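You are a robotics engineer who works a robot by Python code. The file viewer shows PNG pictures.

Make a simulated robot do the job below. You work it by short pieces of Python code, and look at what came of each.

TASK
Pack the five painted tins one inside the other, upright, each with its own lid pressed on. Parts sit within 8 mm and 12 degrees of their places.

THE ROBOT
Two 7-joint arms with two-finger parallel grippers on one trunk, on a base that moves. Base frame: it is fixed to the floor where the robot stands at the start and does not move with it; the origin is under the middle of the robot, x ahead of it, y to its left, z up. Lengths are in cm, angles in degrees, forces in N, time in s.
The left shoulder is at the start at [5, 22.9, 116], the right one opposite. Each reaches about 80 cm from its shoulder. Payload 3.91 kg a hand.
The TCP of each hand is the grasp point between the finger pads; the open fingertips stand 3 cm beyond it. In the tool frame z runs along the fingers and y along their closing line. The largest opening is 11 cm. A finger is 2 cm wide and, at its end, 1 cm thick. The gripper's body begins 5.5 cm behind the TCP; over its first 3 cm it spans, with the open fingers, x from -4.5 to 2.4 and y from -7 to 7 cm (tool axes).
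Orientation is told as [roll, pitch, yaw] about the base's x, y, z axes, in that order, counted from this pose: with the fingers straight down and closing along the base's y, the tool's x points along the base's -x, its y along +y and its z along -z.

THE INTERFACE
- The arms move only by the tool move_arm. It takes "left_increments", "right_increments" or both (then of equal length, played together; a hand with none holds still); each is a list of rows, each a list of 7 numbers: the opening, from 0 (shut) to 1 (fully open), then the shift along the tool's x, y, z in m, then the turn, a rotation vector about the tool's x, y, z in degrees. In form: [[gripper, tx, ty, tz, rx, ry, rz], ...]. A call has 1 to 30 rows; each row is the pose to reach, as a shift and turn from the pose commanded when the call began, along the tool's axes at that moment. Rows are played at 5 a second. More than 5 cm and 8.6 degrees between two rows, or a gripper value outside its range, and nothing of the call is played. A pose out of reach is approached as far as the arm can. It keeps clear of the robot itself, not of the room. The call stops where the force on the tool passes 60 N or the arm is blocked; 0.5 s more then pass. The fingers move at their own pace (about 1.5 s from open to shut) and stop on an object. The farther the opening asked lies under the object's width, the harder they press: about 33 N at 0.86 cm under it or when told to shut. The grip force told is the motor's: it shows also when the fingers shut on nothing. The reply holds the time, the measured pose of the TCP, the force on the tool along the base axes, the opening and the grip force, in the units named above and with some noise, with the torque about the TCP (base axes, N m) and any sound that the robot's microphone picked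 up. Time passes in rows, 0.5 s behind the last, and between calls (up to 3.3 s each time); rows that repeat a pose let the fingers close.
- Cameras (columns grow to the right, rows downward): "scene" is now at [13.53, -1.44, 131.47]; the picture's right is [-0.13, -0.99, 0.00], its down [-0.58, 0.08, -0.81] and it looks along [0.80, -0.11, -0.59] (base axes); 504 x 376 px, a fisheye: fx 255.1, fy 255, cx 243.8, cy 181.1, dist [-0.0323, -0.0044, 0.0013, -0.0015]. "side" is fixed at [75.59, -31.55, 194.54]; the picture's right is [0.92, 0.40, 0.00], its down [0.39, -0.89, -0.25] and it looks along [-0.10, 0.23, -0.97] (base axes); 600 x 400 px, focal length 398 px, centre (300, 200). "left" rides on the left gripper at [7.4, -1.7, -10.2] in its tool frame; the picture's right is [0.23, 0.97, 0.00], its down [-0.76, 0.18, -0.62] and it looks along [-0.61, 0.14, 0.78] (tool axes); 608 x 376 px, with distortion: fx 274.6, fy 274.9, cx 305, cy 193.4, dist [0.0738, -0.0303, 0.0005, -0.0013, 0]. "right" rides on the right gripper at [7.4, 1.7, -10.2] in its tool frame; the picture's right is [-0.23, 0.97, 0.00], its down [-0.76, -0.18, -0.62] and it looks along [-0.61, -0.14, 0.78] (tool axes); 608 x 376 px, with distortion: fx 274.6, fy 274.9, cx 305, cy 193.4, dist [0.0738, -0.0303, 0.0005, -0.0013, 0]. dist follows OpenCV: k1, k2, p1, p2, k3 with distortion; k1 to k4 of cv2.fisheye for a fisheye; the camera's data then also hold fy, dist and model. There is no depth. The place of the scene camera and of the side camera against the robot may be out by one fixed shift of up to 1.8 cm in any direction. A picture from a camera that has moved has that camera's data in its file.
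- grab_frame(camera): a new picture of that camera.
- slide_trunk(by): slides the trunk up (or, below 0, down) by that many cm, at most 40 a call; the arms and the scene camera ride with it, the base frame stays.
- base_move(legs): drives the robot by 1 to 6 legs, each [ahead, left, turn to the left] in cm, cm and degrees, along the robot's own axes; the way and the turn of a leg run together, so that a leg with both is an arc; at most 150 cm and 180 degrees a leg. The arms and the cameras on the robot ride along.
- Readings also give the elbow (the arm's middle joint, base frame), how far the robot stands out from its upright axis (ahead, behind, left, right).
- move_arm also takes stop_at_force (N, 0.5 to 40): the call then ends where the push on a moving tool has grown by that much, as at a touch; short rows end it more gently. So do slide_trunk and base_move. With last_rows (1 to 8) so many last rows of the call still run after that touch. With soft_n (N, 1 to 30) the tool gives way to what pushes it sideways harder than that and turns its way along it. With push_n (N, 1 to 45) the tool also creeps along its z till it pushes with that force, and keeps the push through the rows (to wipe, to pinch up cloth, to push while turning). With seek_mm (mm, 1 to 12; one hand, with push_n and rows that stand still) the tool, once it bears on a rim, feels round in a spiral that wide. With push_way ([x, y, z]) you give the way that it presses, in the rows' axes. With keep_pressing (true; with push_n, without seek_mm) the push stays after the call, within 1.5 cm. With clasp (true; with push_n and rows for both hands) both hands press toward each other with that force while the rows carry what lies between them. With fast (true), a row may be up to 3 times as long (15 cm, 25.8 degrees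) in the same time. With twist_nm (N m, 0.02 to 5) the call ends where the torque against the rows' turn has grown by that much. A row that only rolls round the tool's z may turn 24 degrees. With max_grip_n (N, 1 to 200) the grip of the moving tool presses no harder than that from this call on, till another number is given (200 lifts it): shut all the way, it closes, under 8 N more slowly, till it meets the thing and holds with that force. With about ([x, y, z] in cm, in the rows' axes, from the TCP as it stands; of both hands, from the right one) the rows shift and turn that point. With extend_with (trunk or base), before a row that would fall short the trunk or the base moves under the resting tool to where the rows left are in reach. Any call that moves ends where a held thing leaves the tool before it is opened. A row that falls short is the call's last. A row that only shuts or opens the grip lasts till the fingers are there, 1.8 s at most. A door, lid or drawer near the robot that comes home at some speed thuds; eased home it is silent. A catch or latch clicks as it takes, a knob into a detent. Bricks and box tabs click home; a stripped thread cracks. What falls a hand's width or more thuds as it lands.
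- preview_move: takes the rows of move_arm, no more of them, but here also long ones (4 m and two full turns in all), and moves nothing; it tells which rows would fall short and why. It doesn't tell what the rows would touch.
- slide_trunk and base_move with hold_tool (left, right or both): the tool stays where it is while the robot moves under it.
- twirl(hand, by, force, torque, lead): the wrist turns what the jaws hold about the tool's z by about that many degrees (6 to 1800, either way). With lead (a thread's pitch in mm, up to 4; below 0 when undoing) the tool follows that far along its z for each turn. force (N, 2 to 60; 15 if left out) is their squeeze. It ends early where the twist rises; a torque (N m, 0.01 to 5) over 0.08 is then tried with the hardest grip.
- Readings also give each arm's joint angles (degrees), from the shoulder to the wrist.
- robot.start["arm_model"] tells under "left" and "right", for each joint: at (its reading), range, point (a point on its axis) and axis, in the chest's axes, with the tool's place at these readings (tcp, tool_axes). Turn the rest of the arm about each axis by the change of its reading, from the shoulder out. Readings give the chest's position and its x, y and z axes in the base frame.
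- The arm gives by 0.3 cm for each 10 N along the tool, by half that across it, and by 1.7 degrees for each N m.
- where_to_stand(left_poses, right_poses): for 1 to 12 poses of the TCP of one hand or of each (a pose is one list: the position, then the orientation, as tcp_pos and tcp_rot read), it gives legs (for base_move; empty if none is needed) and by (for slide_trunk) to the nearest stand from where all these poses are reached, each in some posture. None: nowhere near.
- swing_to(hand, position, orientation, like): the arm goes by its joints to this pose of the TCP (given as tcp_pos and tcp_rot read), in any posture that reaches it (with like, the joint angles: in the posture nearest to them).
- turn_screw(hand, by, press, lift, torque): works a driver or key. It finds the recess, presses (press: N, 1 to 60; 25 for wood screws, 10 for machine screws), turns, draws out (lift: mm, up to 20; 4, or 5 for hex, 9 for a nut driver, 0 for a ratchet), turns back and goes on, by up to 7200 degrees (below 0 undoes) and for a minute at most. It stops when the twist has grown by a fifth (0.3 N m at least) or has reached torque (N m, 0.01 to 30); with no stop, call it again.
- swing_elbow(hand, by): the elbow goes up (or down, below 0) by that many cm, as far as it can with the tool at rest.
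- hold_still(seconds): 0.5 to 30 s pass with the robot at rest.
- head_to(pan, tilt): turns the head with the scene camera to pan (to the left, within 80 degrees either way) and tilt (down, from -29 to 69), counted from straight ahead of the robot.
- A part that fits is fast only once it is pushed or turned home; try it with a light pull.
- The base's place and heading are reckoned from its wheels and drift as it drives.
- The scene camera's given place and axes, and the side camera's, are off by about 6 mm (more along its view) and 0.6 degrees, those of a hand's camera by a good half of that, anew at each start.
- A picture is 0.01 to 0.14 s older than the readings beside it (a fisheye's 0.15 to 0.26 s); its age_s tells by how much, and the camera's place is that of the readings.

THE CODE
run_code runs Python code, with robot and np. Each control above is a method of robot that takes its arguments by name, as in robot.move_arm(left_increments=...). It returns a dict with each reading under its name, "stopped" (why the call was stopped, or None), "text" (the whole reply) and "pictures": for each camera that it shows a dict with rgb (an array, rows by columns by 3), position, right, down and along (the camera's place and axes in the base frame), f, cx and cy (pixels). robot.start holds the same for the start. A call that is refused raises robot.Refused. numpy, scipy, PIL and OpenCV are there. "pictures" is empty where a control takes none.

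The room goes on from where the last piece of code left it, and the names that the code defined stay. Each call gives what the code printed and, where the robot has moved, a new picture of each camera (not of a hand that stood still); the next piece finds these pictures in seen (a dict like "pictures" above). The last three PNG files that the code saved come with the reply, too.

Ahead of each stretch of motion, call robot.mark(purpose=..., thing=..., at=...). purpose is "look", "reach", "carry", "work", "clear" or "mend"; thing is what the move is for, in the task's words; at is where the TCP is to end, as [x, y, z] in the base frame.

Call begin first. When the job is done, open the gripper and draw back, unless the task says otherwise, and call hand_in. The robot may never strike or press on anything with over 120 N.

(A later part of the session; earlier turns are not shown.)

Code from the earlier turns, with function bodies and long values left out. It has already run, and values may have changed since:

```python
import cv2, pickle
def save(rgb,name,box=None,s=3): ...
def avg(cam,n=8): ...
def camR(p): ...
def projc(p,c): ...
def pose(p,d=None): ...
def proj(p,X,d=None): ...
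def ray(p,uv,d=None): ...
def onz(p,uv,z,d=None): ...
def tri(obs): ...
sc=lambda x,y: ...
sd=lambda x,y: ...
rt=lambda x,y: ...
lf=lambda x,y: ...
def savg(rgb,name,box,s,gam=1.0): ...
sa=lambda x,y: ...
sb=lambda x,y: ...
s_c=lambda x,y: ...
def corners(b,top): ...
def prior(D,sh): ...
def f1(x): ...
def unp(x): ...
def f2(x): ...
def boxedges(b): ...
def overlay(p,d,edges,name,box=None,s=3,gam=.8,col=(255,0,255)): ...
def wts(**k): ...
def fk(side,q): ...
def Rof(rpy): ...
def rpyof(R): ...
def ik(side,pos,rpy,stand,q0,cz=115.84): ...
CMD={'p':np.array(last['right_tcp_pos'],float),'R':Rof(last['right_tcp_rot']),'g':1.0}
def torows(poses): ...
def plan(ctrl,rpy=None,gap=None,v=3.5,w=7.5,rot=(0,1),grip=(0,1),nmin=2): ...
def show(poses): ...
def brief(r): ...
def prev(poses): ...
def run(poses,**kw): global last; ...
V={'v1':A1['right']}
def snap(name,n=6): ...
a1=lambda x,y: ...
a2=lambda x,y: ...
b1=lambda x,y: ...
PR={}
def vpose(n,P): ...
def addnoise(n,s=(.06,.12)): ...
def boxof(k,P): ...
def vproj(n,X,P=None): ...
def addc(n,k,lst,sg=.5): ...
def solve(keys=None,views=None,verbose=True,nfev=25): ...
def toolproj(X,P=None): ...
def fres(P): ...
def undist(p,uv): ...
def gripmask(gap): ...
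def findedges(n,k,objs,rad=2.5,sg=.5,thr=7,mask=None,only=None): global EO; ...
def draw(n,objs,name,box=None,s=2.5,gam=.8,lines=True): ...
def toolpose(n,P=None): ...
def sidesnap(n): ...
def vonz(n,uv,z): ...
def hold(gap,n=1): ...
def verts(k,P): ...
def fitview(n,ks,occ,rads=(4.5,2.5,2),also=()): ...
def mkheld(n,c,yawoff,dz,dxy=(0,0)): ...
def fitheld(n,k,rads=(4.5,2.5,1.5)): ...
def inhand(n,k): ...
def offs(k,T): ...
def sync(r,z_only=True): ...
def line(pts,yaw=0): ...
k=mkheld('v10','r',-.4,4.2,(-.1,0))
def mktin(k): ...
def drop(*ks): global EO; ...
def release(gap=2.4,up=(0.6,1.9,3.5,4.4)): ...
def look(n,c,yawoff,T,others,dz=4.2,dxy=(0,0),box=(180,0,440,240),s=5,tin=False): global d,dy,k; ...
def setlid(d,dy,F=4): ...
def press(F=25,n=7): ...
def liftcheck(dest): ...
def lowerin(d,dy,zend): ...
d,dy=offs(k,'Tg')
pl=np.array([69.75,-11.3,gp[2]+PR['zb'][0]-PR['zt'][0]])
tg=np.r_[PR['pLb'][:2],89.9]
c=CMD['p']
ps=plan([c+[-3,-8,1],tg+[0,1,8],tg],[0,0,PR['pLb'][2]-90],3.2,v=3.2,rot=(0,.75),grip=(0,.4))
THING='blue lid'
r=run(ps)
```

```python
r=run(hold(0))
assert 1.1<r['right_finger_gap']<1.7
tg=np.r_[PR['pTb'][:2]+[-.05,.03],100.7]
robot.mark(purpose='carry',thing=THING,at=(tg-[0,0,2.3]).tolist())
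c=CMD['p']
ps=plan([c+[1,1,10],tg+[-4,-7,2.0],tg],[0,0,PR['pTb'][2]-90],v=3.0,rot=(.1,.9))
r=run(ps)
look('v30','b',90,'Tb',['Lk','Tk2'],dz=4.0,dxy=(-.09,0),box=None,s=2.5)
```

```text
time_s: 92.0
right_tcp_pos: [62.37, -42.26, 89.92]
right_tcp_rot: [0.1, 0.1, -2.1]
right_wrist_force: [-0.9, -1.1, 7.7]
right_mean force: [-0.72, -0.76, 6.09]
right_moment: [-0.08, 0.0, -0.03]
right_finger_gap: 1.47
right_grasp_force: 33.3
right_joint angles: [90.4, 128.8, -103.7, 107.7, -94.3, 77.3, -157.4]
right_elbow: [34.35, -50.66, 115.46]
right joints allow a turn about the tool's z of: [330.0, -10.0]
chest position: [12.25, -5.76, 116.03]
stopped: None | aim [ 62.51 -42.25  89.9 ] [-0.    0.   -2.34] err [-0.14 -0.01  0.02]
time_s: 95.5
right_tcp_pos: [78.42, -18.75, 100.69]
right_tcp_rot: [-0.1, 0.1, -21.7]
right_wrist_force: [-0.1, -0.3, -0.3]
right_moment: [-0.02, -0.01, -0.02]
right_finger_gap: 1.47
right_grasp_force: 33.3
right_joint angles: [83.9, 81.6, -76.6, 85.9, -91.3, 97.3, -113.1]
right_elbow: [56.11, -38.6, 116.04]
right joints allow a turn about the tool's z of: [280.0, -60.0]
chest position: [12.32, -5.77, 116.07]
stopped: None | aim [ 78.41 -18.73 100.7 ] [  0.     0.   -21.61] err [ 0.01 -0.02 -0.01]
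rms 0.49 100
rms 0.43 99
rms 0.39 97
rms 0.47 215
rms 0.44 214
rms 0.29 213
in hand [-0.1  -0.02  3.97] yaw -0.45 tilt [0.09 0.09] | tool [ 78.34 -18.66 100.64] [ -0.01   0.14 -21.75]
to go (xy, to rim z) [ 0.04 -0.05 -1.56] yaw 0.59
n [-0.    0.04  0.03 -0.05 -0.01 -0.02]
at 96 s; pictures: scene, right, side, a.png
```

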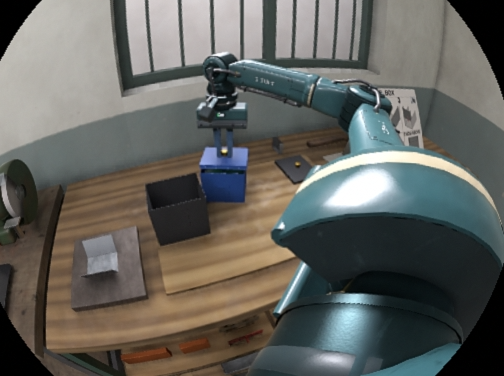

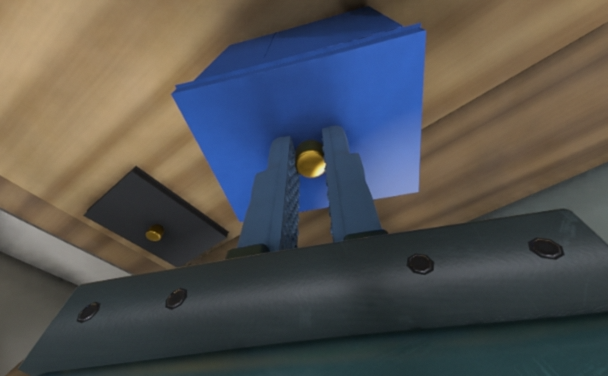

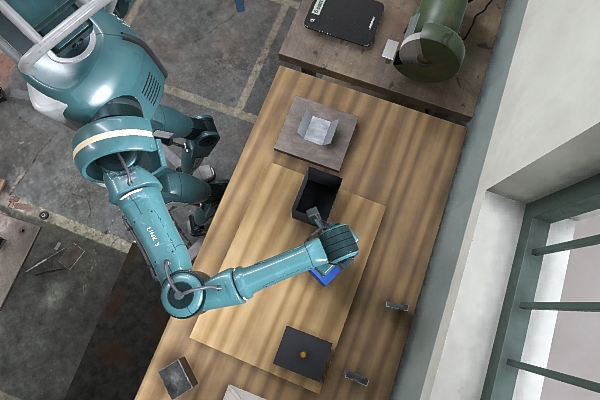

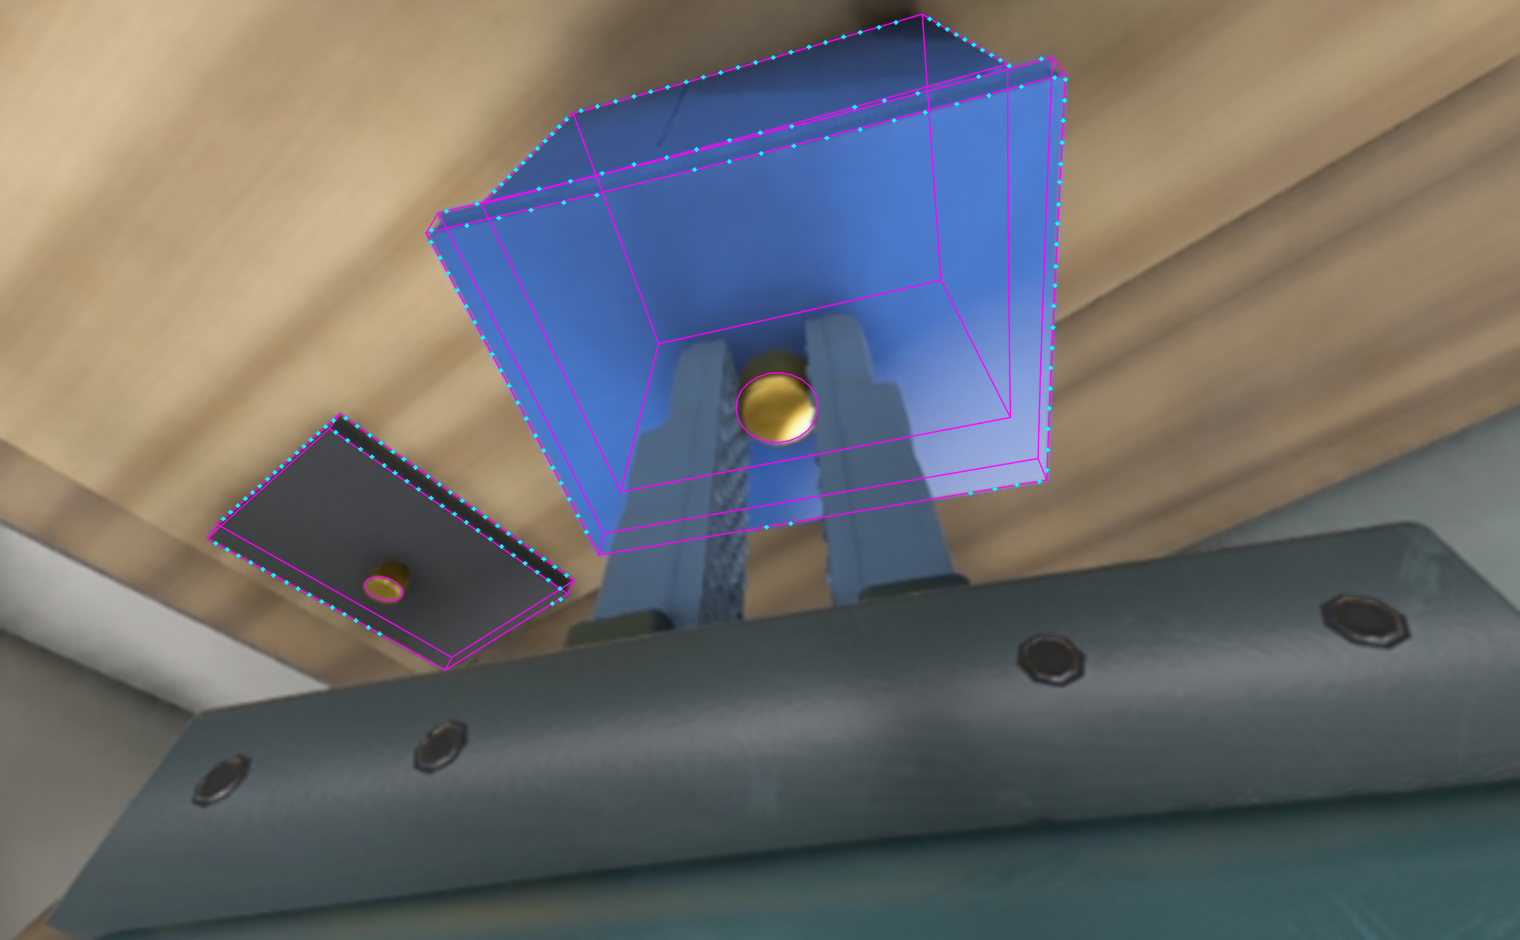

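```python
r=setlid(d,dy)
drop(k)
look('v31','b',89.6,'Tb',['Lk'],dz=4.0,dxy=(-.1,0),box=(140,0,460,250),s=3.5)
```

```text
time_s: 97.2
right_tcp_pos: [78.31, -18.74, 98.37]
right_tcp_rot: [0.2, 0.2, -21.1]
right_wrist_force: [-0.4, 1.9, -0.4]
right_moment: [0.02, -0.02, -0.02]
right_finger_gap: 1.47
right_grasp_force: 32.3
right_joint angles: [81.2, 82.2, -77.7, 86.3, -91.3, 93.3, -113.8]
right_elbow: [55.67, -38.8, 115.64]
right joints allow a turn about the tool's z of: [280.0, -50.0]
chest position: [12.31, -5.76, 116.07]
stopped: None | aim [ 78.44 -18.78  98.24] [  0.     0.   -21.01] err [-0.13  0.04  0.13]
rms 0.34 99
rms 0.34 100
rms 0.34 100
rms 0.25 207
rms 0.25 207
rms 0.25 207
in hand [-0.11 -0.01  3.97] yaw -0.46 tilt [ 0.13 -0.01] | tool [ 78.35 -18.76  98.35] [  0.16   0.07 -21.23]
to go (xy, to rim z) [0.01 0.04 0.73] yaw 0.09
n [ 0.01 -0.02  0.01 -0.03 -0.    0.  ]
at 97 s; pictures: scene, right, side, a.png
```

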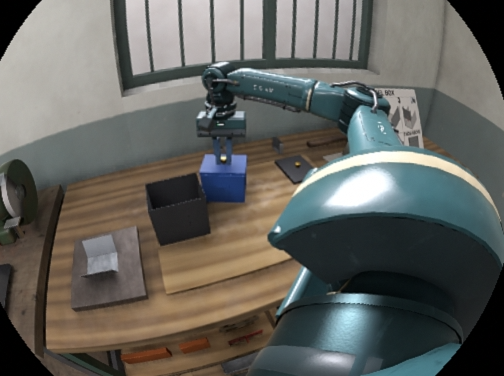

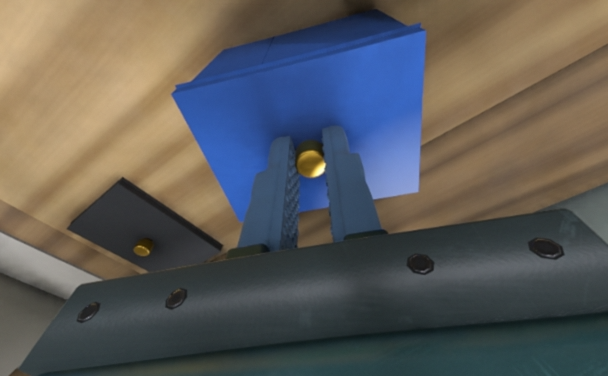

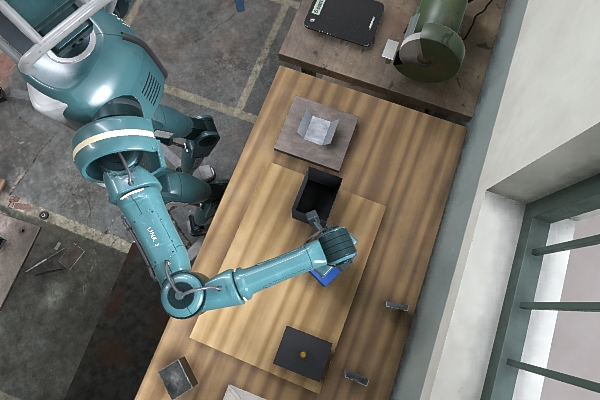

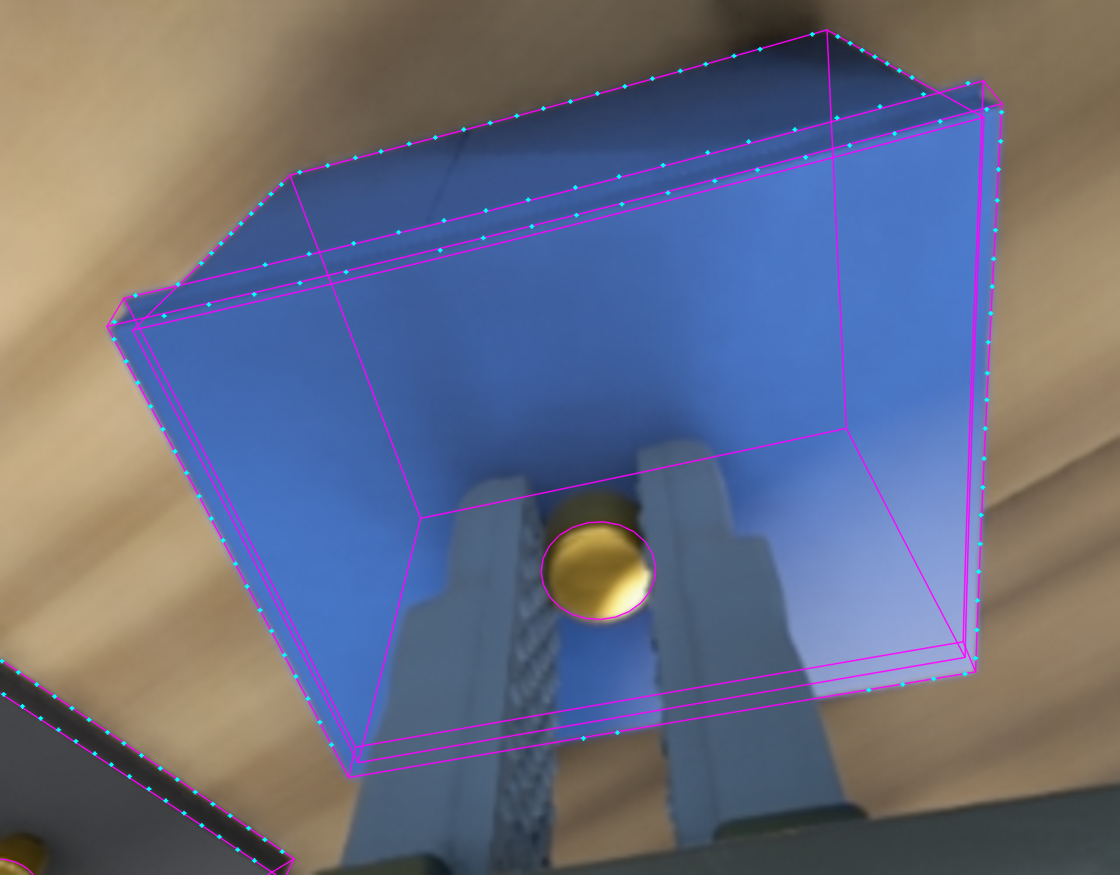

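```python
drop(k)
r=press()
if 'snap' in r['text']:
    THING='blue tin'; robot.mark(purpose='carry',thing=THING,at=[69.4,-5.2,98.4])
    r=run(line([[0,0,z] for z in(.6,1.1,1.5,1.9,2.3,2.7,3.0)]))
    snap('v32',3); savg(np.concatenate([V['v31']['rgb'][:250,140:460],V['v32']['rgb'][:250,140:460]],1),'a.png',(0,0,640,250),2.5,.8)
```

```text
time_s: 98.8
right_tcp_pos: [78.34, -18.75, 98.34]
right_tcp_rot: [0.4, -0.3, -21.2]
right_wrist_force: [1.1, -0.2, 23.5]
right_mean force: [1.38, 0.79, 18.9]
right_moment: [-0.09, 0.03, 0.07]
right_finger_gap: 1.47
right_grasp_force: 32.9
right_joint angles: [80.6, 82.2, -77.6, 86.2, -91.5, 92.5, -113.8]
right_elbow: [55.9, -38.77, 115.48]
right joints allow a turn about the tool's z of: [280.0, -50.0]
chest position: [12.06, -5.73, 116.08]
heard: snap
stopped: None | aim [ 78.44 -18.78  98.24] [  0.     0.   -21.01] err [-0.1   0.03  0.1 ]
time_s: 100.7
right_tcp_pos: [78.29, -18.93, 100.1]
right_tcp_rot: [0.0, 0.2, -21.3]
right_wrist_force: [0.1, 0.1, -9.5]
right_moment: [0.02, 0.05, 0.02]
right_finger_gap: 1.47
right_grasp_force: 33.1
right_joint angles: [82.2, 82.0, -75.8, 86.3, -91.4, 96.4, -113.6]
right_elbow: [55.75, -38.51, 115.73]
right joints allow a turn about the tool's z of: [280.0, -50.0]
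chest position: [12.39, -5.82, 116.06]
stopped: None | aim [ 78.44 -18.78 101.24] [  0.     0.   -21.01] err [-0.15 -0.15 -1.14]
at 101 s; pictures: scene, right, side, a.png
```

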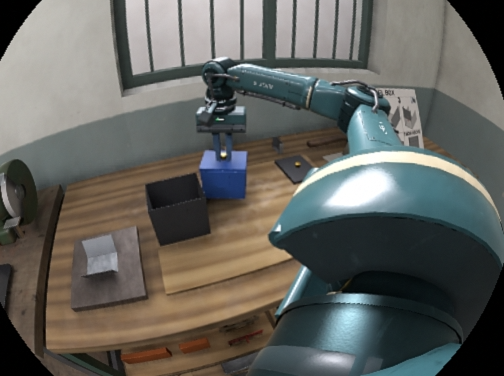

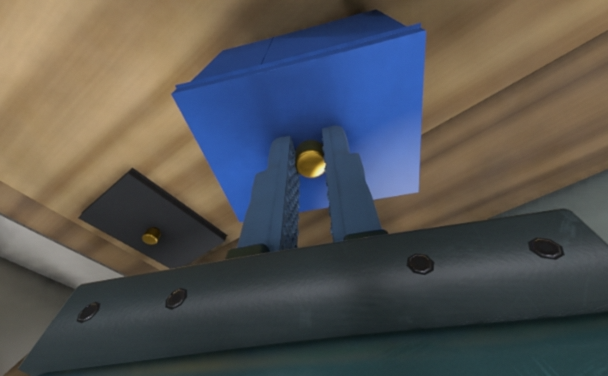

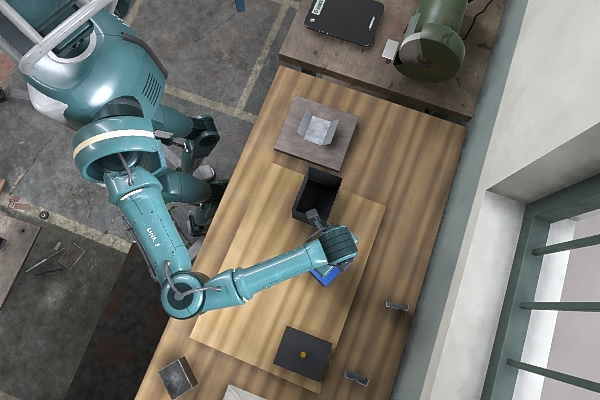

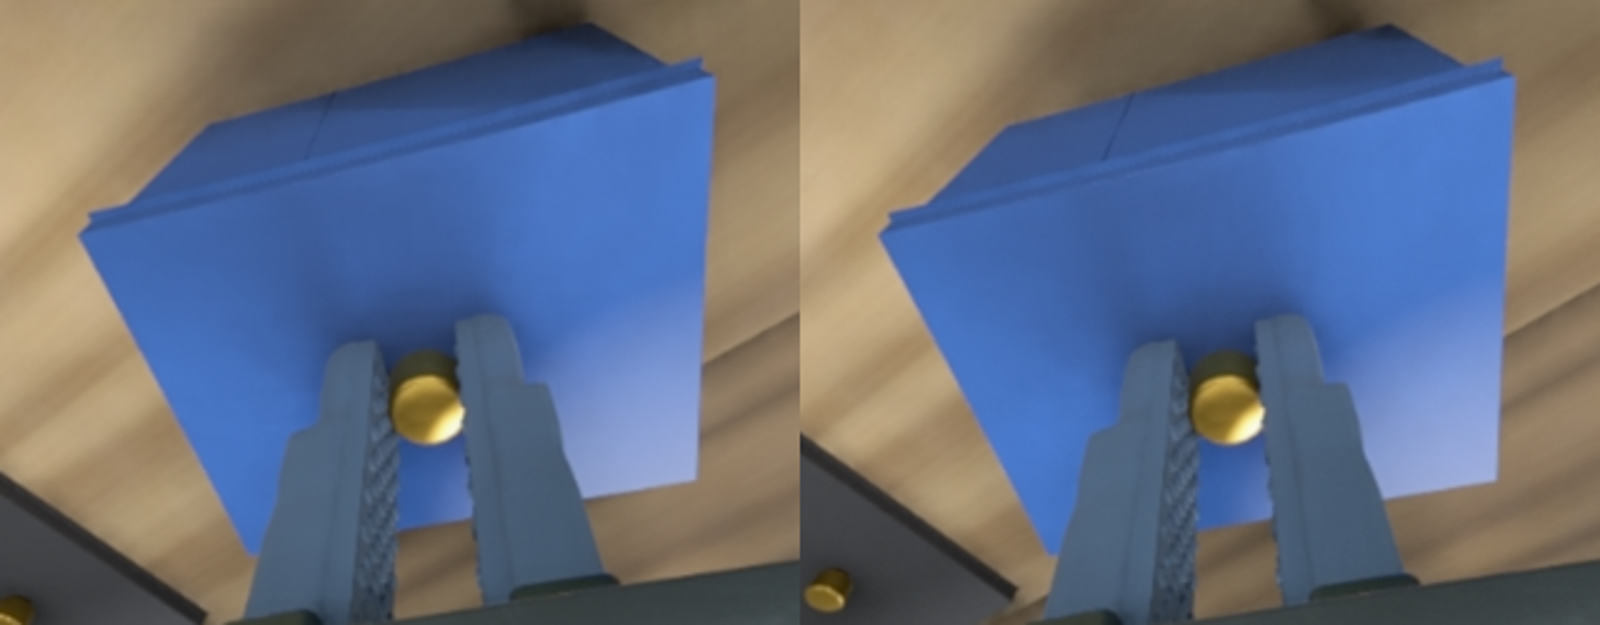

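```python
CMD['p']=np.array([78.33,-18.88,100.15])
tg=np.r_[PR['pTk2'][:2]+[-.08,0],111.0]; c=CMD['p']
ps=plan([c+[0,0,6],c+[0,0,11.6],tg+[3.5,-5.2,.7],tg],[0,0,PR['pTk2'][2]-90+.6],v=2.2,rot=(0.42,.95))
bk=boxof('Tk2',PR); worst=9
for P_,R_,g_ in ps:
    ov=cv2.rotatedRectangleIntersection(((float(P_[0]),float(P_[1])),(12.9,10.1),float(rpyof(R_)[2]+89.5)),((float(bk[0]),float(bk[1])),(float(bk[3]),float(bk[4])),float(bk[2])))[0]
    if ov: worst=min(worst,P_[2]-12.37-97.12)
print('clearance',worst)
pv=robot.preview_move(right_increments=torows(ps))['text']; print(pv)
if worst>1.2 and 'every row' in pv:
    r=run(ps)
    look('v33','b',89.6,'Tk2',[],dz=4.0,dxy=(-.1,0),box=None,s=2.5,tin=True)
    V['c33']=avg('scene',2); V['c33']['cam']='scene'; PR['nc33']=PR['nc29'].copy(); T=mktin(k); draw('c33',['Tk2',T],'b.png',(110,90,250,260),6,.7); drop(T); PR.pop('nc33')
```

```text
clearance 1.509999999999991
every row is in reach
time_s: 104.4
right_tcp_pos: [69.43, -5.28, 110.74]
right_tcp_rot: [0.2, 0.0, 3.7]
right_wrist_force: [0.3, 0.0, -10.3]
right_moment: [-0.02, 0.05, -0.01]
right_finger_gap: 1.47
right_grasp_force: 33.2
right_joint angles: [97.4, 66.4, -74.1, 97.6, -83.6, 111.8, -109.7]
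right_elbow: [59.69, -31.57, 118.47]
right joints allow a turn about the tool's z of: [280.0, -60.0]
chest position: [12.37, -5.77, 116.07]
stopped: None | aim [ 69.4   -5.21 111.  ] [-0.    0.    3.79] err [ 0.03 -0.07 -0.26]
rms 0.56 102
rms 0.34 99
rms 0.34 99
rms 0.35 121
rms 0.35 120
rms 0.35 120
in hand [-0.11 -0.02  3.95] yaw -0.42 tilt [ 0.14 -0.03] | tool [ 69.52  -5.16 110.76] [ 0.07 -0.01  3.7 ]
to go (xy, to rim z) [-0.15 -0.04 -9.68] yaw -0.1
n [ 0.1  -0.07 -0.   -0.1  -0.04  0.05]
at 104 s; pictures: scene, right, side, a.png, b.png
```

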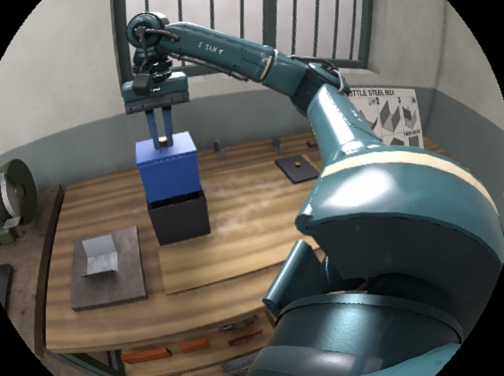

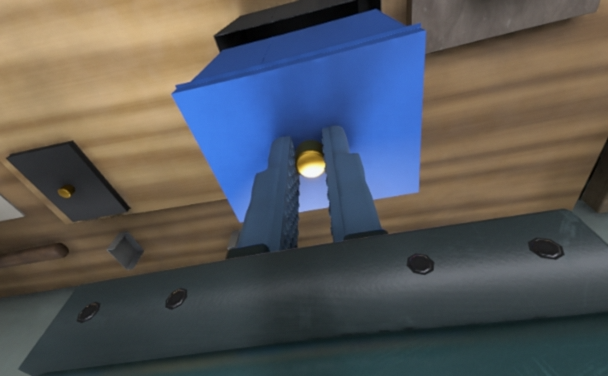

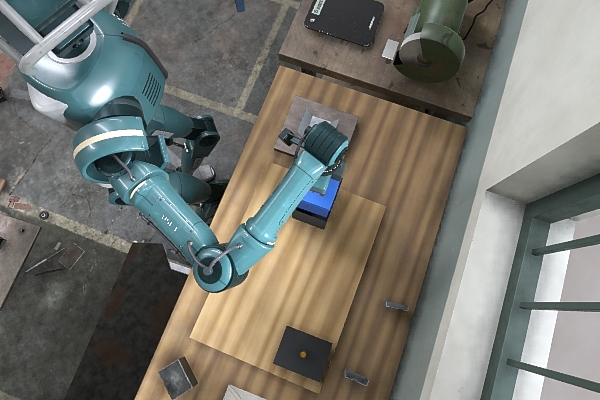

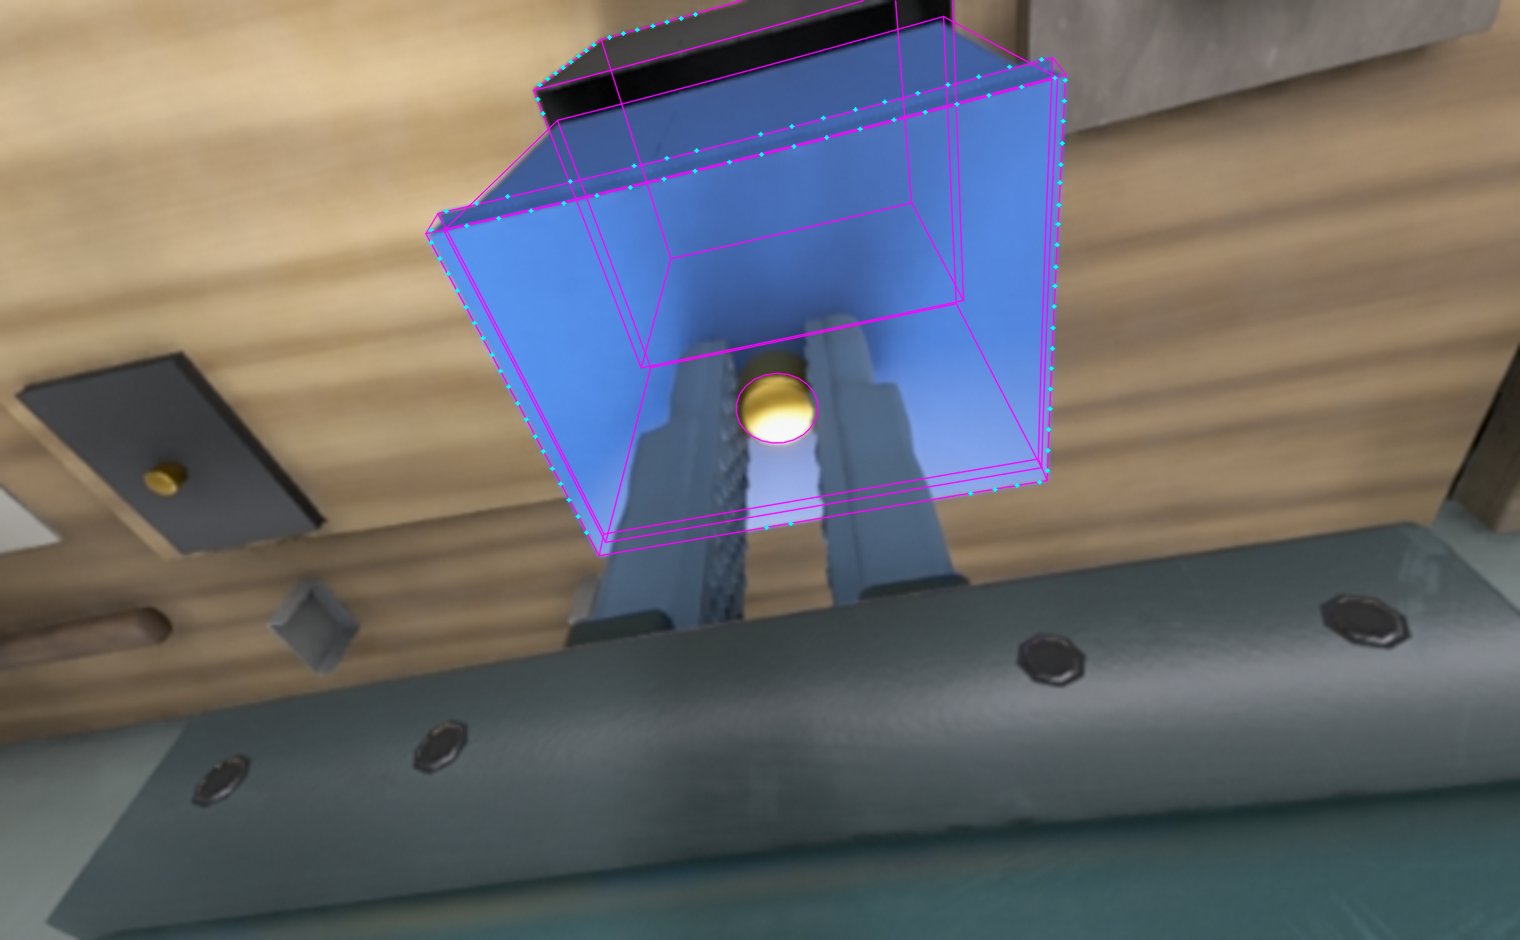

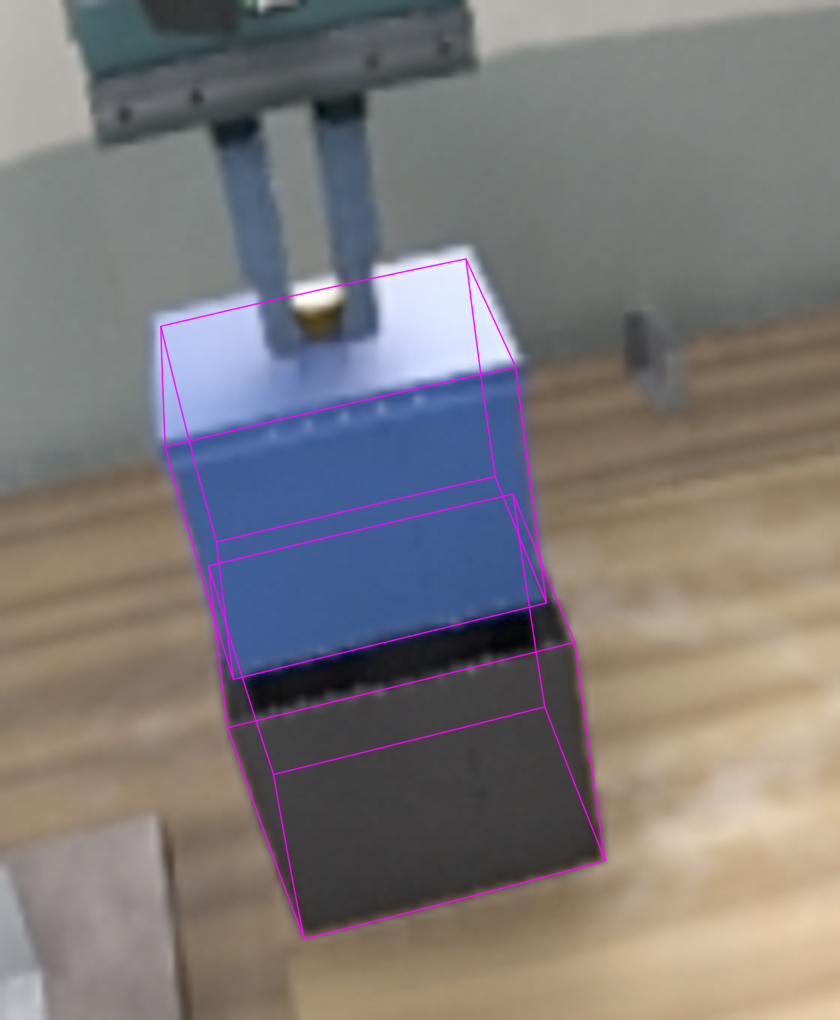

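```python
drop(k)
h=CMD['p'][2]-98.45; zs=[.5]+list(np.linspace(1.3,h-1.3,int(round((h-2.6)/1.0))+1))+[h-.7,h-.35,h-.1,h+.1,h+.3]
r=run(line([[d[0]*.8,d[1],-z] for z in zs],dy),stop_at_force=10); sync(r)
snap('v34',5); addnoise('v34',(.09,.16)); fitview('v34',['Tk2','Lk'],['Tk2','Lk']); inhand('v34','Tk2'); draw('v34',['Tk2','Lk'],'a.png',s=2,gam=.6)
```

```text
time_s: 110.3
right_tcp_pos: [69.34, -5.33, 98.3]
right_tcp_rot: [0.1, -0.1, 3.7]
right_wrist_force: [1.5, -0.5, -1.7]
right_moment: [-0.11, 0.05, 0.02]
right_finger_gap: 1.47
right_grasp_force: 32.8
right_joint angles: [82.7, 70.8, -79.0, 103.9, -91.4, 94.5, -109.8]
right_elbow: [58.74, -33.44, 114.96]
right joints allow a turn about the tool's z of: [280.0, -60.0]
chest position: [12.33, -5.78, 116.09]
stopped: None | aim [69.28 -5.24 98.15] [-0.    0.    3.69] err [ 0.06 -0.09  0.15]
rms 0.43 151
rms 0.39 149
rms 0.39 149
in hand [-0.18 -0.02 12.34] yaw -0.56 tilt None | tool [69.32 -5.21 98.32] [0.04 0.09 3.75]
at 110 s; pictures: scene, right, side, a.png
```

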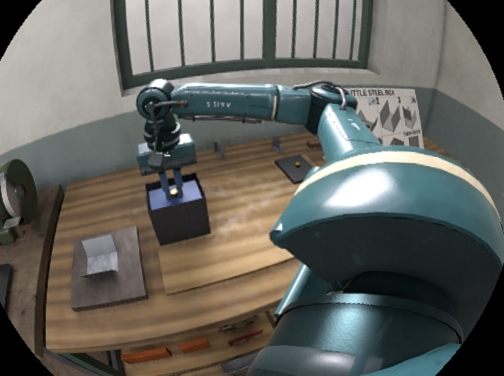

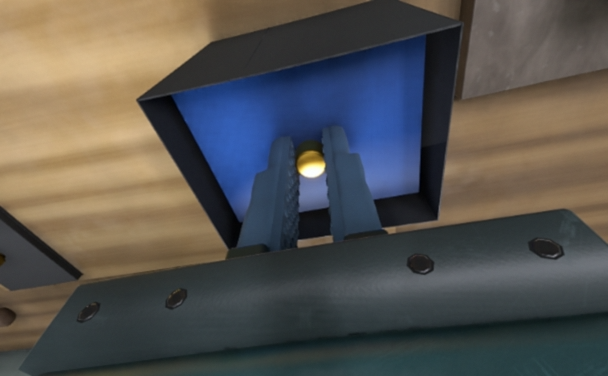

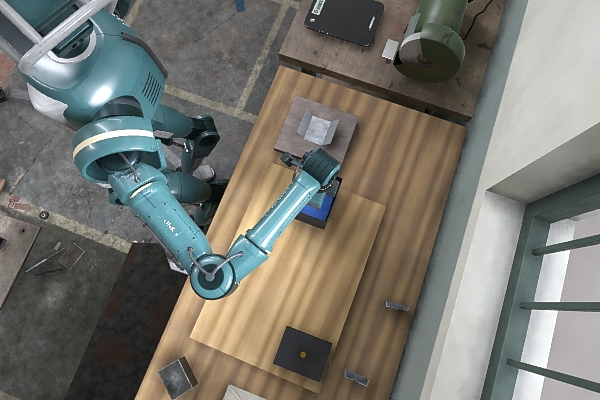

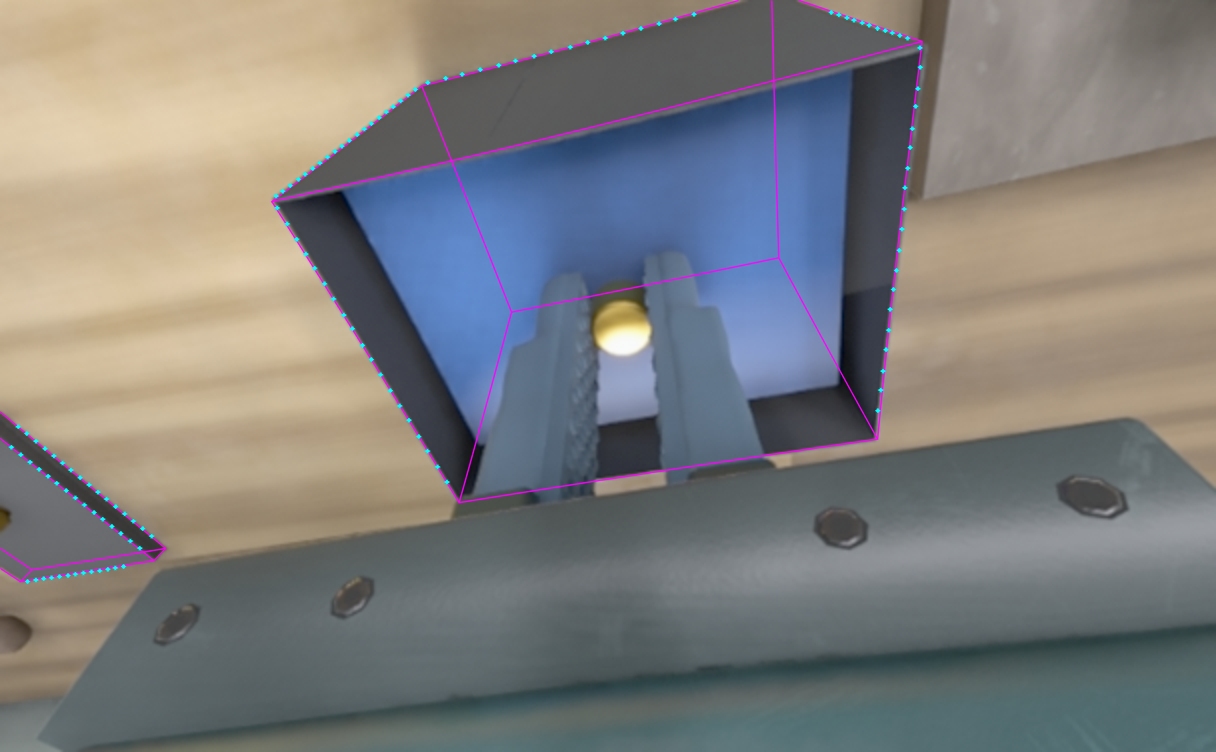

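```python
r=release(2.8,up=(.8,2.2,3.9,4.9))
snap('v35',4); addnoise('v35',(.09,.16)); fitview('v35',['Tk2','Lk'],['Tk2','Lk']); solve(verbose=False); print(PR['pTk2'],PR['sTk'],PR['pLk'],PR['zb'])
draw('v35',['Tk2','Lk'],'b.png',s=2,gam=.6)
tg=np.r_[PR['pLk'][:2],90.1]; THING='black lid'
c=CMD['p']
ps=plan([c+[3,-10,1],tg+[0,1,8],tg],[0,0,PR['pLk'][2]-90],3.2,v=3.4,rot=(0,.8),grip=(0,.4))
pv=robot.preview_move(right_increments=torows(ps))['text']; print(pv); assert 'every row' in pv
robot.mark(purpose='reach',thing=THING,at=tg.tolist())
r=run(ps)
p=snap('v36'); addnoise('v36',(.09,.16)); fitview('v36',['Lk'],['Lk']); inhand('v36','Lk')
draw('v36',['Lk'],'a.png',s=2)
```

```text
time_s: 112.3
right_tcp_pos: [69.05, -5.37, 102.84]
right_tcp_rot: [0.1, -0.1, 3.7]
right_wrist_force: [-0.1, 0.5, -0.2]
right_moment: [-0.02, 0.01, 0.01]
right_finger_gap: 2.76
right_grasp_force: 0.0
right_joint angles: [86.9, 69.9, -75.7, 103.0, -88.5, 101.3, -109.4]
right_elbow: [58.91, -33.11, 115.67]
right joints allow a turn about the tool's z of: [280.0, -60.0]
chest position: [12.3, -5.79, 116.01]
stopped: None | aim [ 69.28  -5.24 103.05] [-0.    0.    3.69] err [-0.23 -0.13 -0.21]
rms 1.05 163
rms 0.45 167
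rms 0.45 168
rms 0.42 4904
[69.46 -5.22 92.7 ] [12.11  9.34 11.17] [ 81.84 -42.67   3.1 ] [85.96]
every row is in reach
time_s: 116.2
right_tcp_pos: [81.73, -42.8, 89.81]
right_tcp_rot: [0.3, 0.1, -86.8]
right_wrist_force: [0.8, -1.0, 3.3]
right_moment: [-0.02, 0.03, 0.01]
right_finger_gap: 3.04
right_grasp_force: 0.1
right_joint angles: [67.5, 91.7, -85.3, 55.2, -79.0, 75.6, -90.0]
right_elbow: [52.31, -42.1, 116.04]
right joints allow a turn about the tool's z of: [260.0, -80.0]
chest position: [12.28, -5.77, 116.02]
stopped: None | aim [ 81.84 -42.67  90.1 ] [  0.    0.  -86.9] err [-0.11 -0.13 -0.29]
rms 1.11 92
rms 0.37 85
rms 0.38 84
in hand [-0.04  0.1   3.98] yaw -0.09 tilt None | tool [ 81.71 -42.65  89.94] [  0.35   0.16 -86.81]
at 116 s; pictures: scene, right, side, b.png, a.png
```

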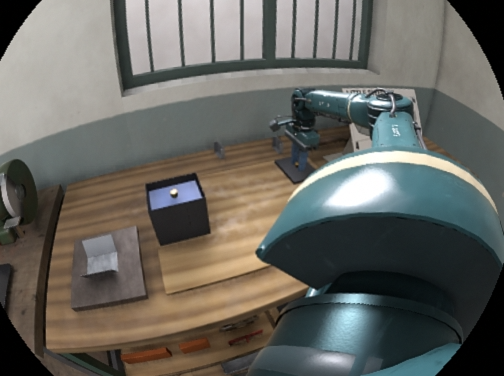

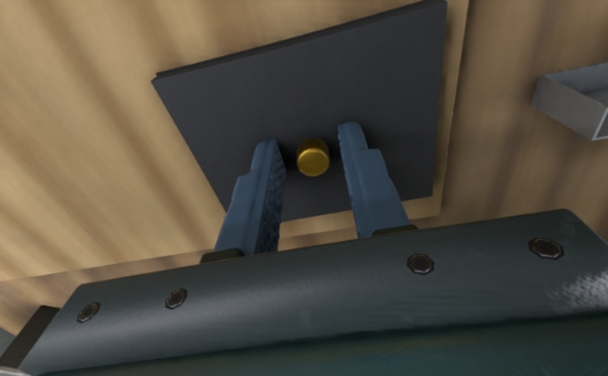

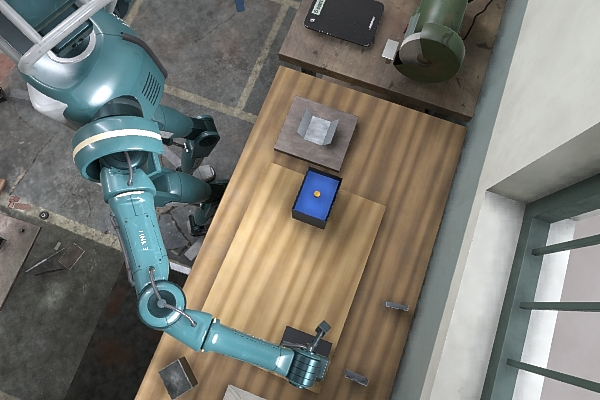

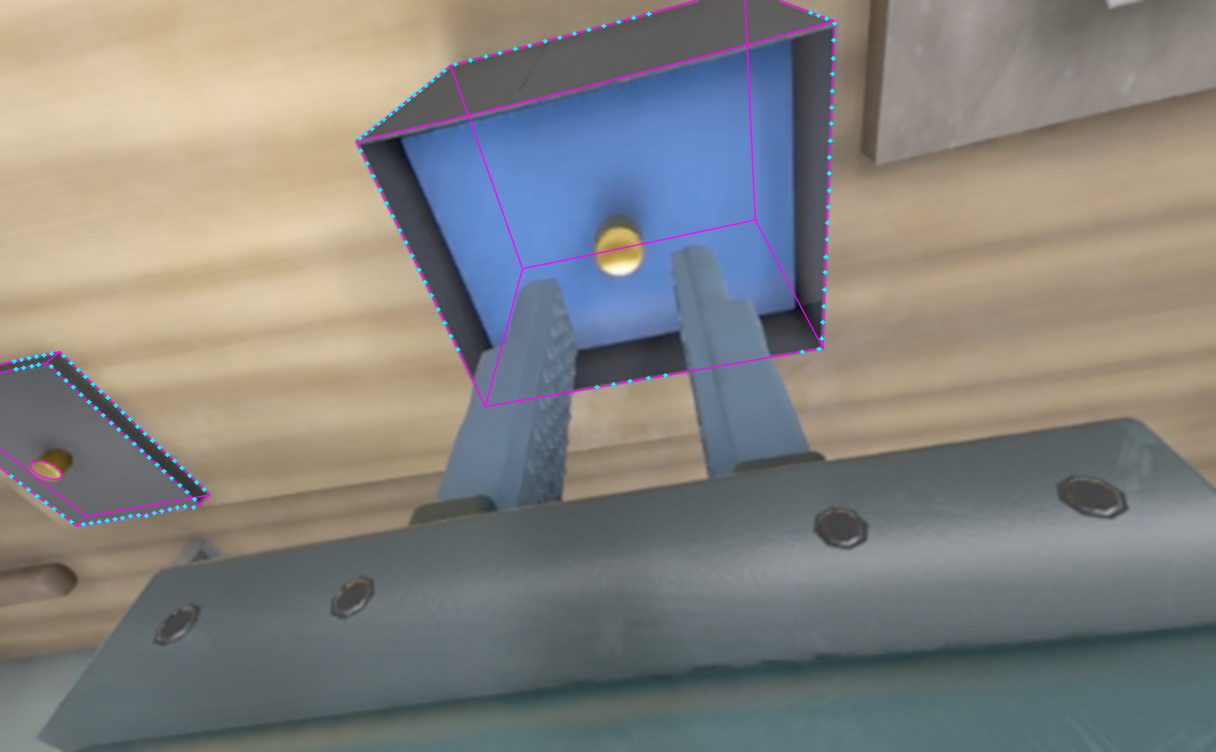

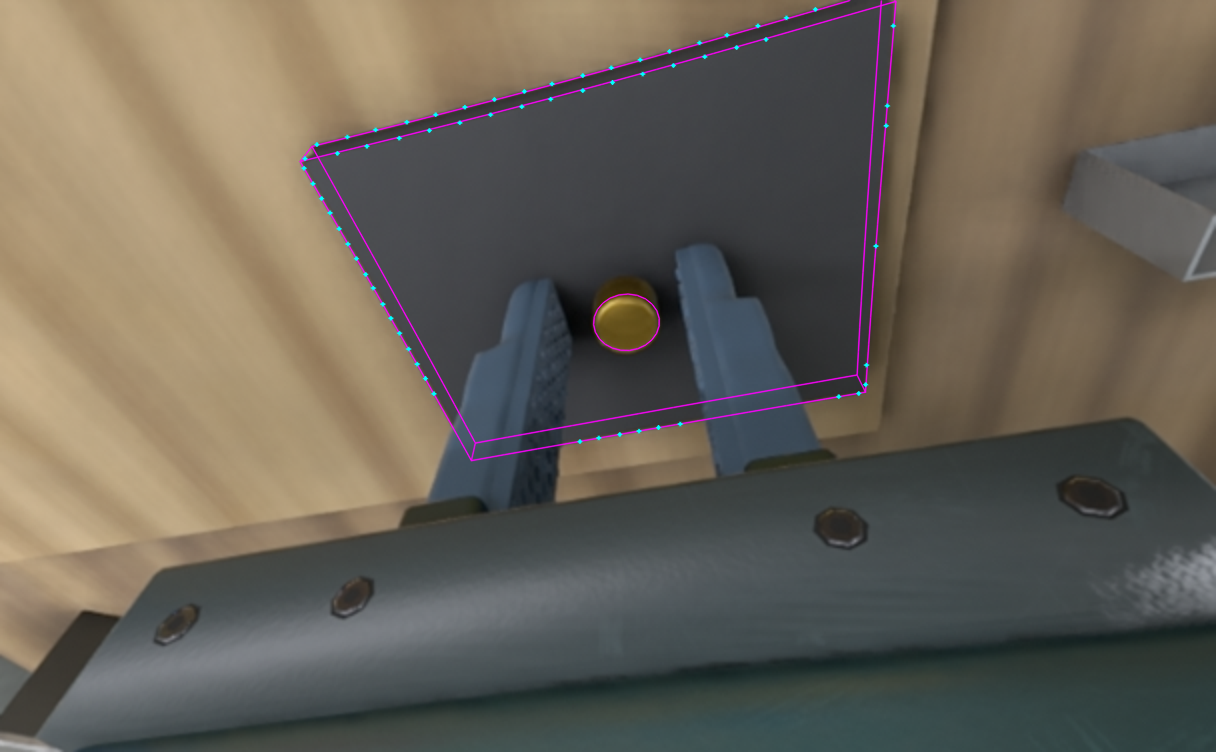

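```python
r=run(hold(0))
assert 1.1<r['right_finger_gap']<1.7
CMD['p']+=[-.1,-.03,-.25]
tg=np.r_[PR['pTk2'][:2]+[-.04,0],102.7]
robot.mark(purpose='carry',thing=THING,at=(tg-[0,0,2.3]).tolist())
c=CMD['p']
ps=plan([c+[-1,1.5,11],tg+[4,-13,2.2],tg],[0,0,PR['pTk2'][2]-90+.1],v=3.4,rot=(.08,.9))
r=run(ps)
look('v37','k',90,'Tk2',[],dz=4.0,dxy=(-.04,0),box=(130,0,470,250),s=4.5)
solve(verbose=False); inhand('v37',k); d,dy=offs(k,'Tk2'); print(PR['sLk'],PR['sTk'],PR['pTk2'])
draw('v37',['Tk2',k],'a.png',(130,0,470,250),4.5,.55)
```

```text
time_s: 117.0
right_tcp_pos: [81.68, -42.62, 89.92]
right_tcp_rot: [0.2, 0.0, -86.8]
right_wrist_force: [0.0, 0.3, 3.2]
right_mean force: [-0.21, -0.71, 3.06]
right_moment: [-0.06, 0.05, 0.02]
right_finger_gap: 1.48
right_grasp_force: 32.8
right_joint angles: [67.6, 91.6, -85.2, 55.3, -79.2, 75.8, -89.8]
right_elbow: [52.52, -42.57, 115.78]
right joints allow a turn about the tool's z of: [260.0, -80.0]
chest position: [12.27, -5.78, 116.01]
stopped: None | aim [ 81.84 -42.67  90.1 ] [  0.    0.  -86.9] err [-0.16  0.05 -0.18]
time_s: 121.3
right_tcp_pos: [69.54, -5.24, 102.71]
right_tcp_rot: [0.0, 0.0, 2.6]
right_wrist_force: [0.5, 0.1, -1.6]
right_moment: [0.01, -0.01, -0.03]
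right_finger_gap: 1.48
right_grasp_force: 32.9
right_joint angles: [80.4, 68.9, -67.8, 102.0, -90.6, 103.6, -109.2]
right_elbow: [59.52, -32.69, 114.45]
right joints allow a turn about the tool's z of: [280.0, -60.0]
chest position: [12.32, -5.79, 115.99]
stopped: None | aim [ 69.42  -5.22 102.7 ] [-0.   0.   2.8] err [ 0.12 -0.02  0.01]
rms 0.4 98
rms 0.4 99
rms 0.4 99
rms 0.37 128
rms 0.37 129
rms 0.37 129
in hand [-0.06 -0.02  3.98] yaw -0.29 tilt [0.11 0.03] | tool [ 69.66  -5.21 102.7 ] [0.15 0.16 2.64]
to go (xy, to rim z) [-0.26 -0.   -1.6 ] yaw 0.35
n [-0.09  0.01 -0.01  0.01  0.08 -0.  ]
rms 0.41 5091
in hand [-0.06 -0.02  3.97] yaw -0.32 tilt [0.05 0.11] | tool [ 69.68  -5.21 102.7 ] [0.14 0.17 2.64]
to go (xy, to rim z) [-0.26 -0.   -1.61] yaw 0.35
[12.48  9.67] [12.11  9.34 11.17] [69.47 -5.22 92.67]
at 121 s; pictures: scene, right, side, a.png
```

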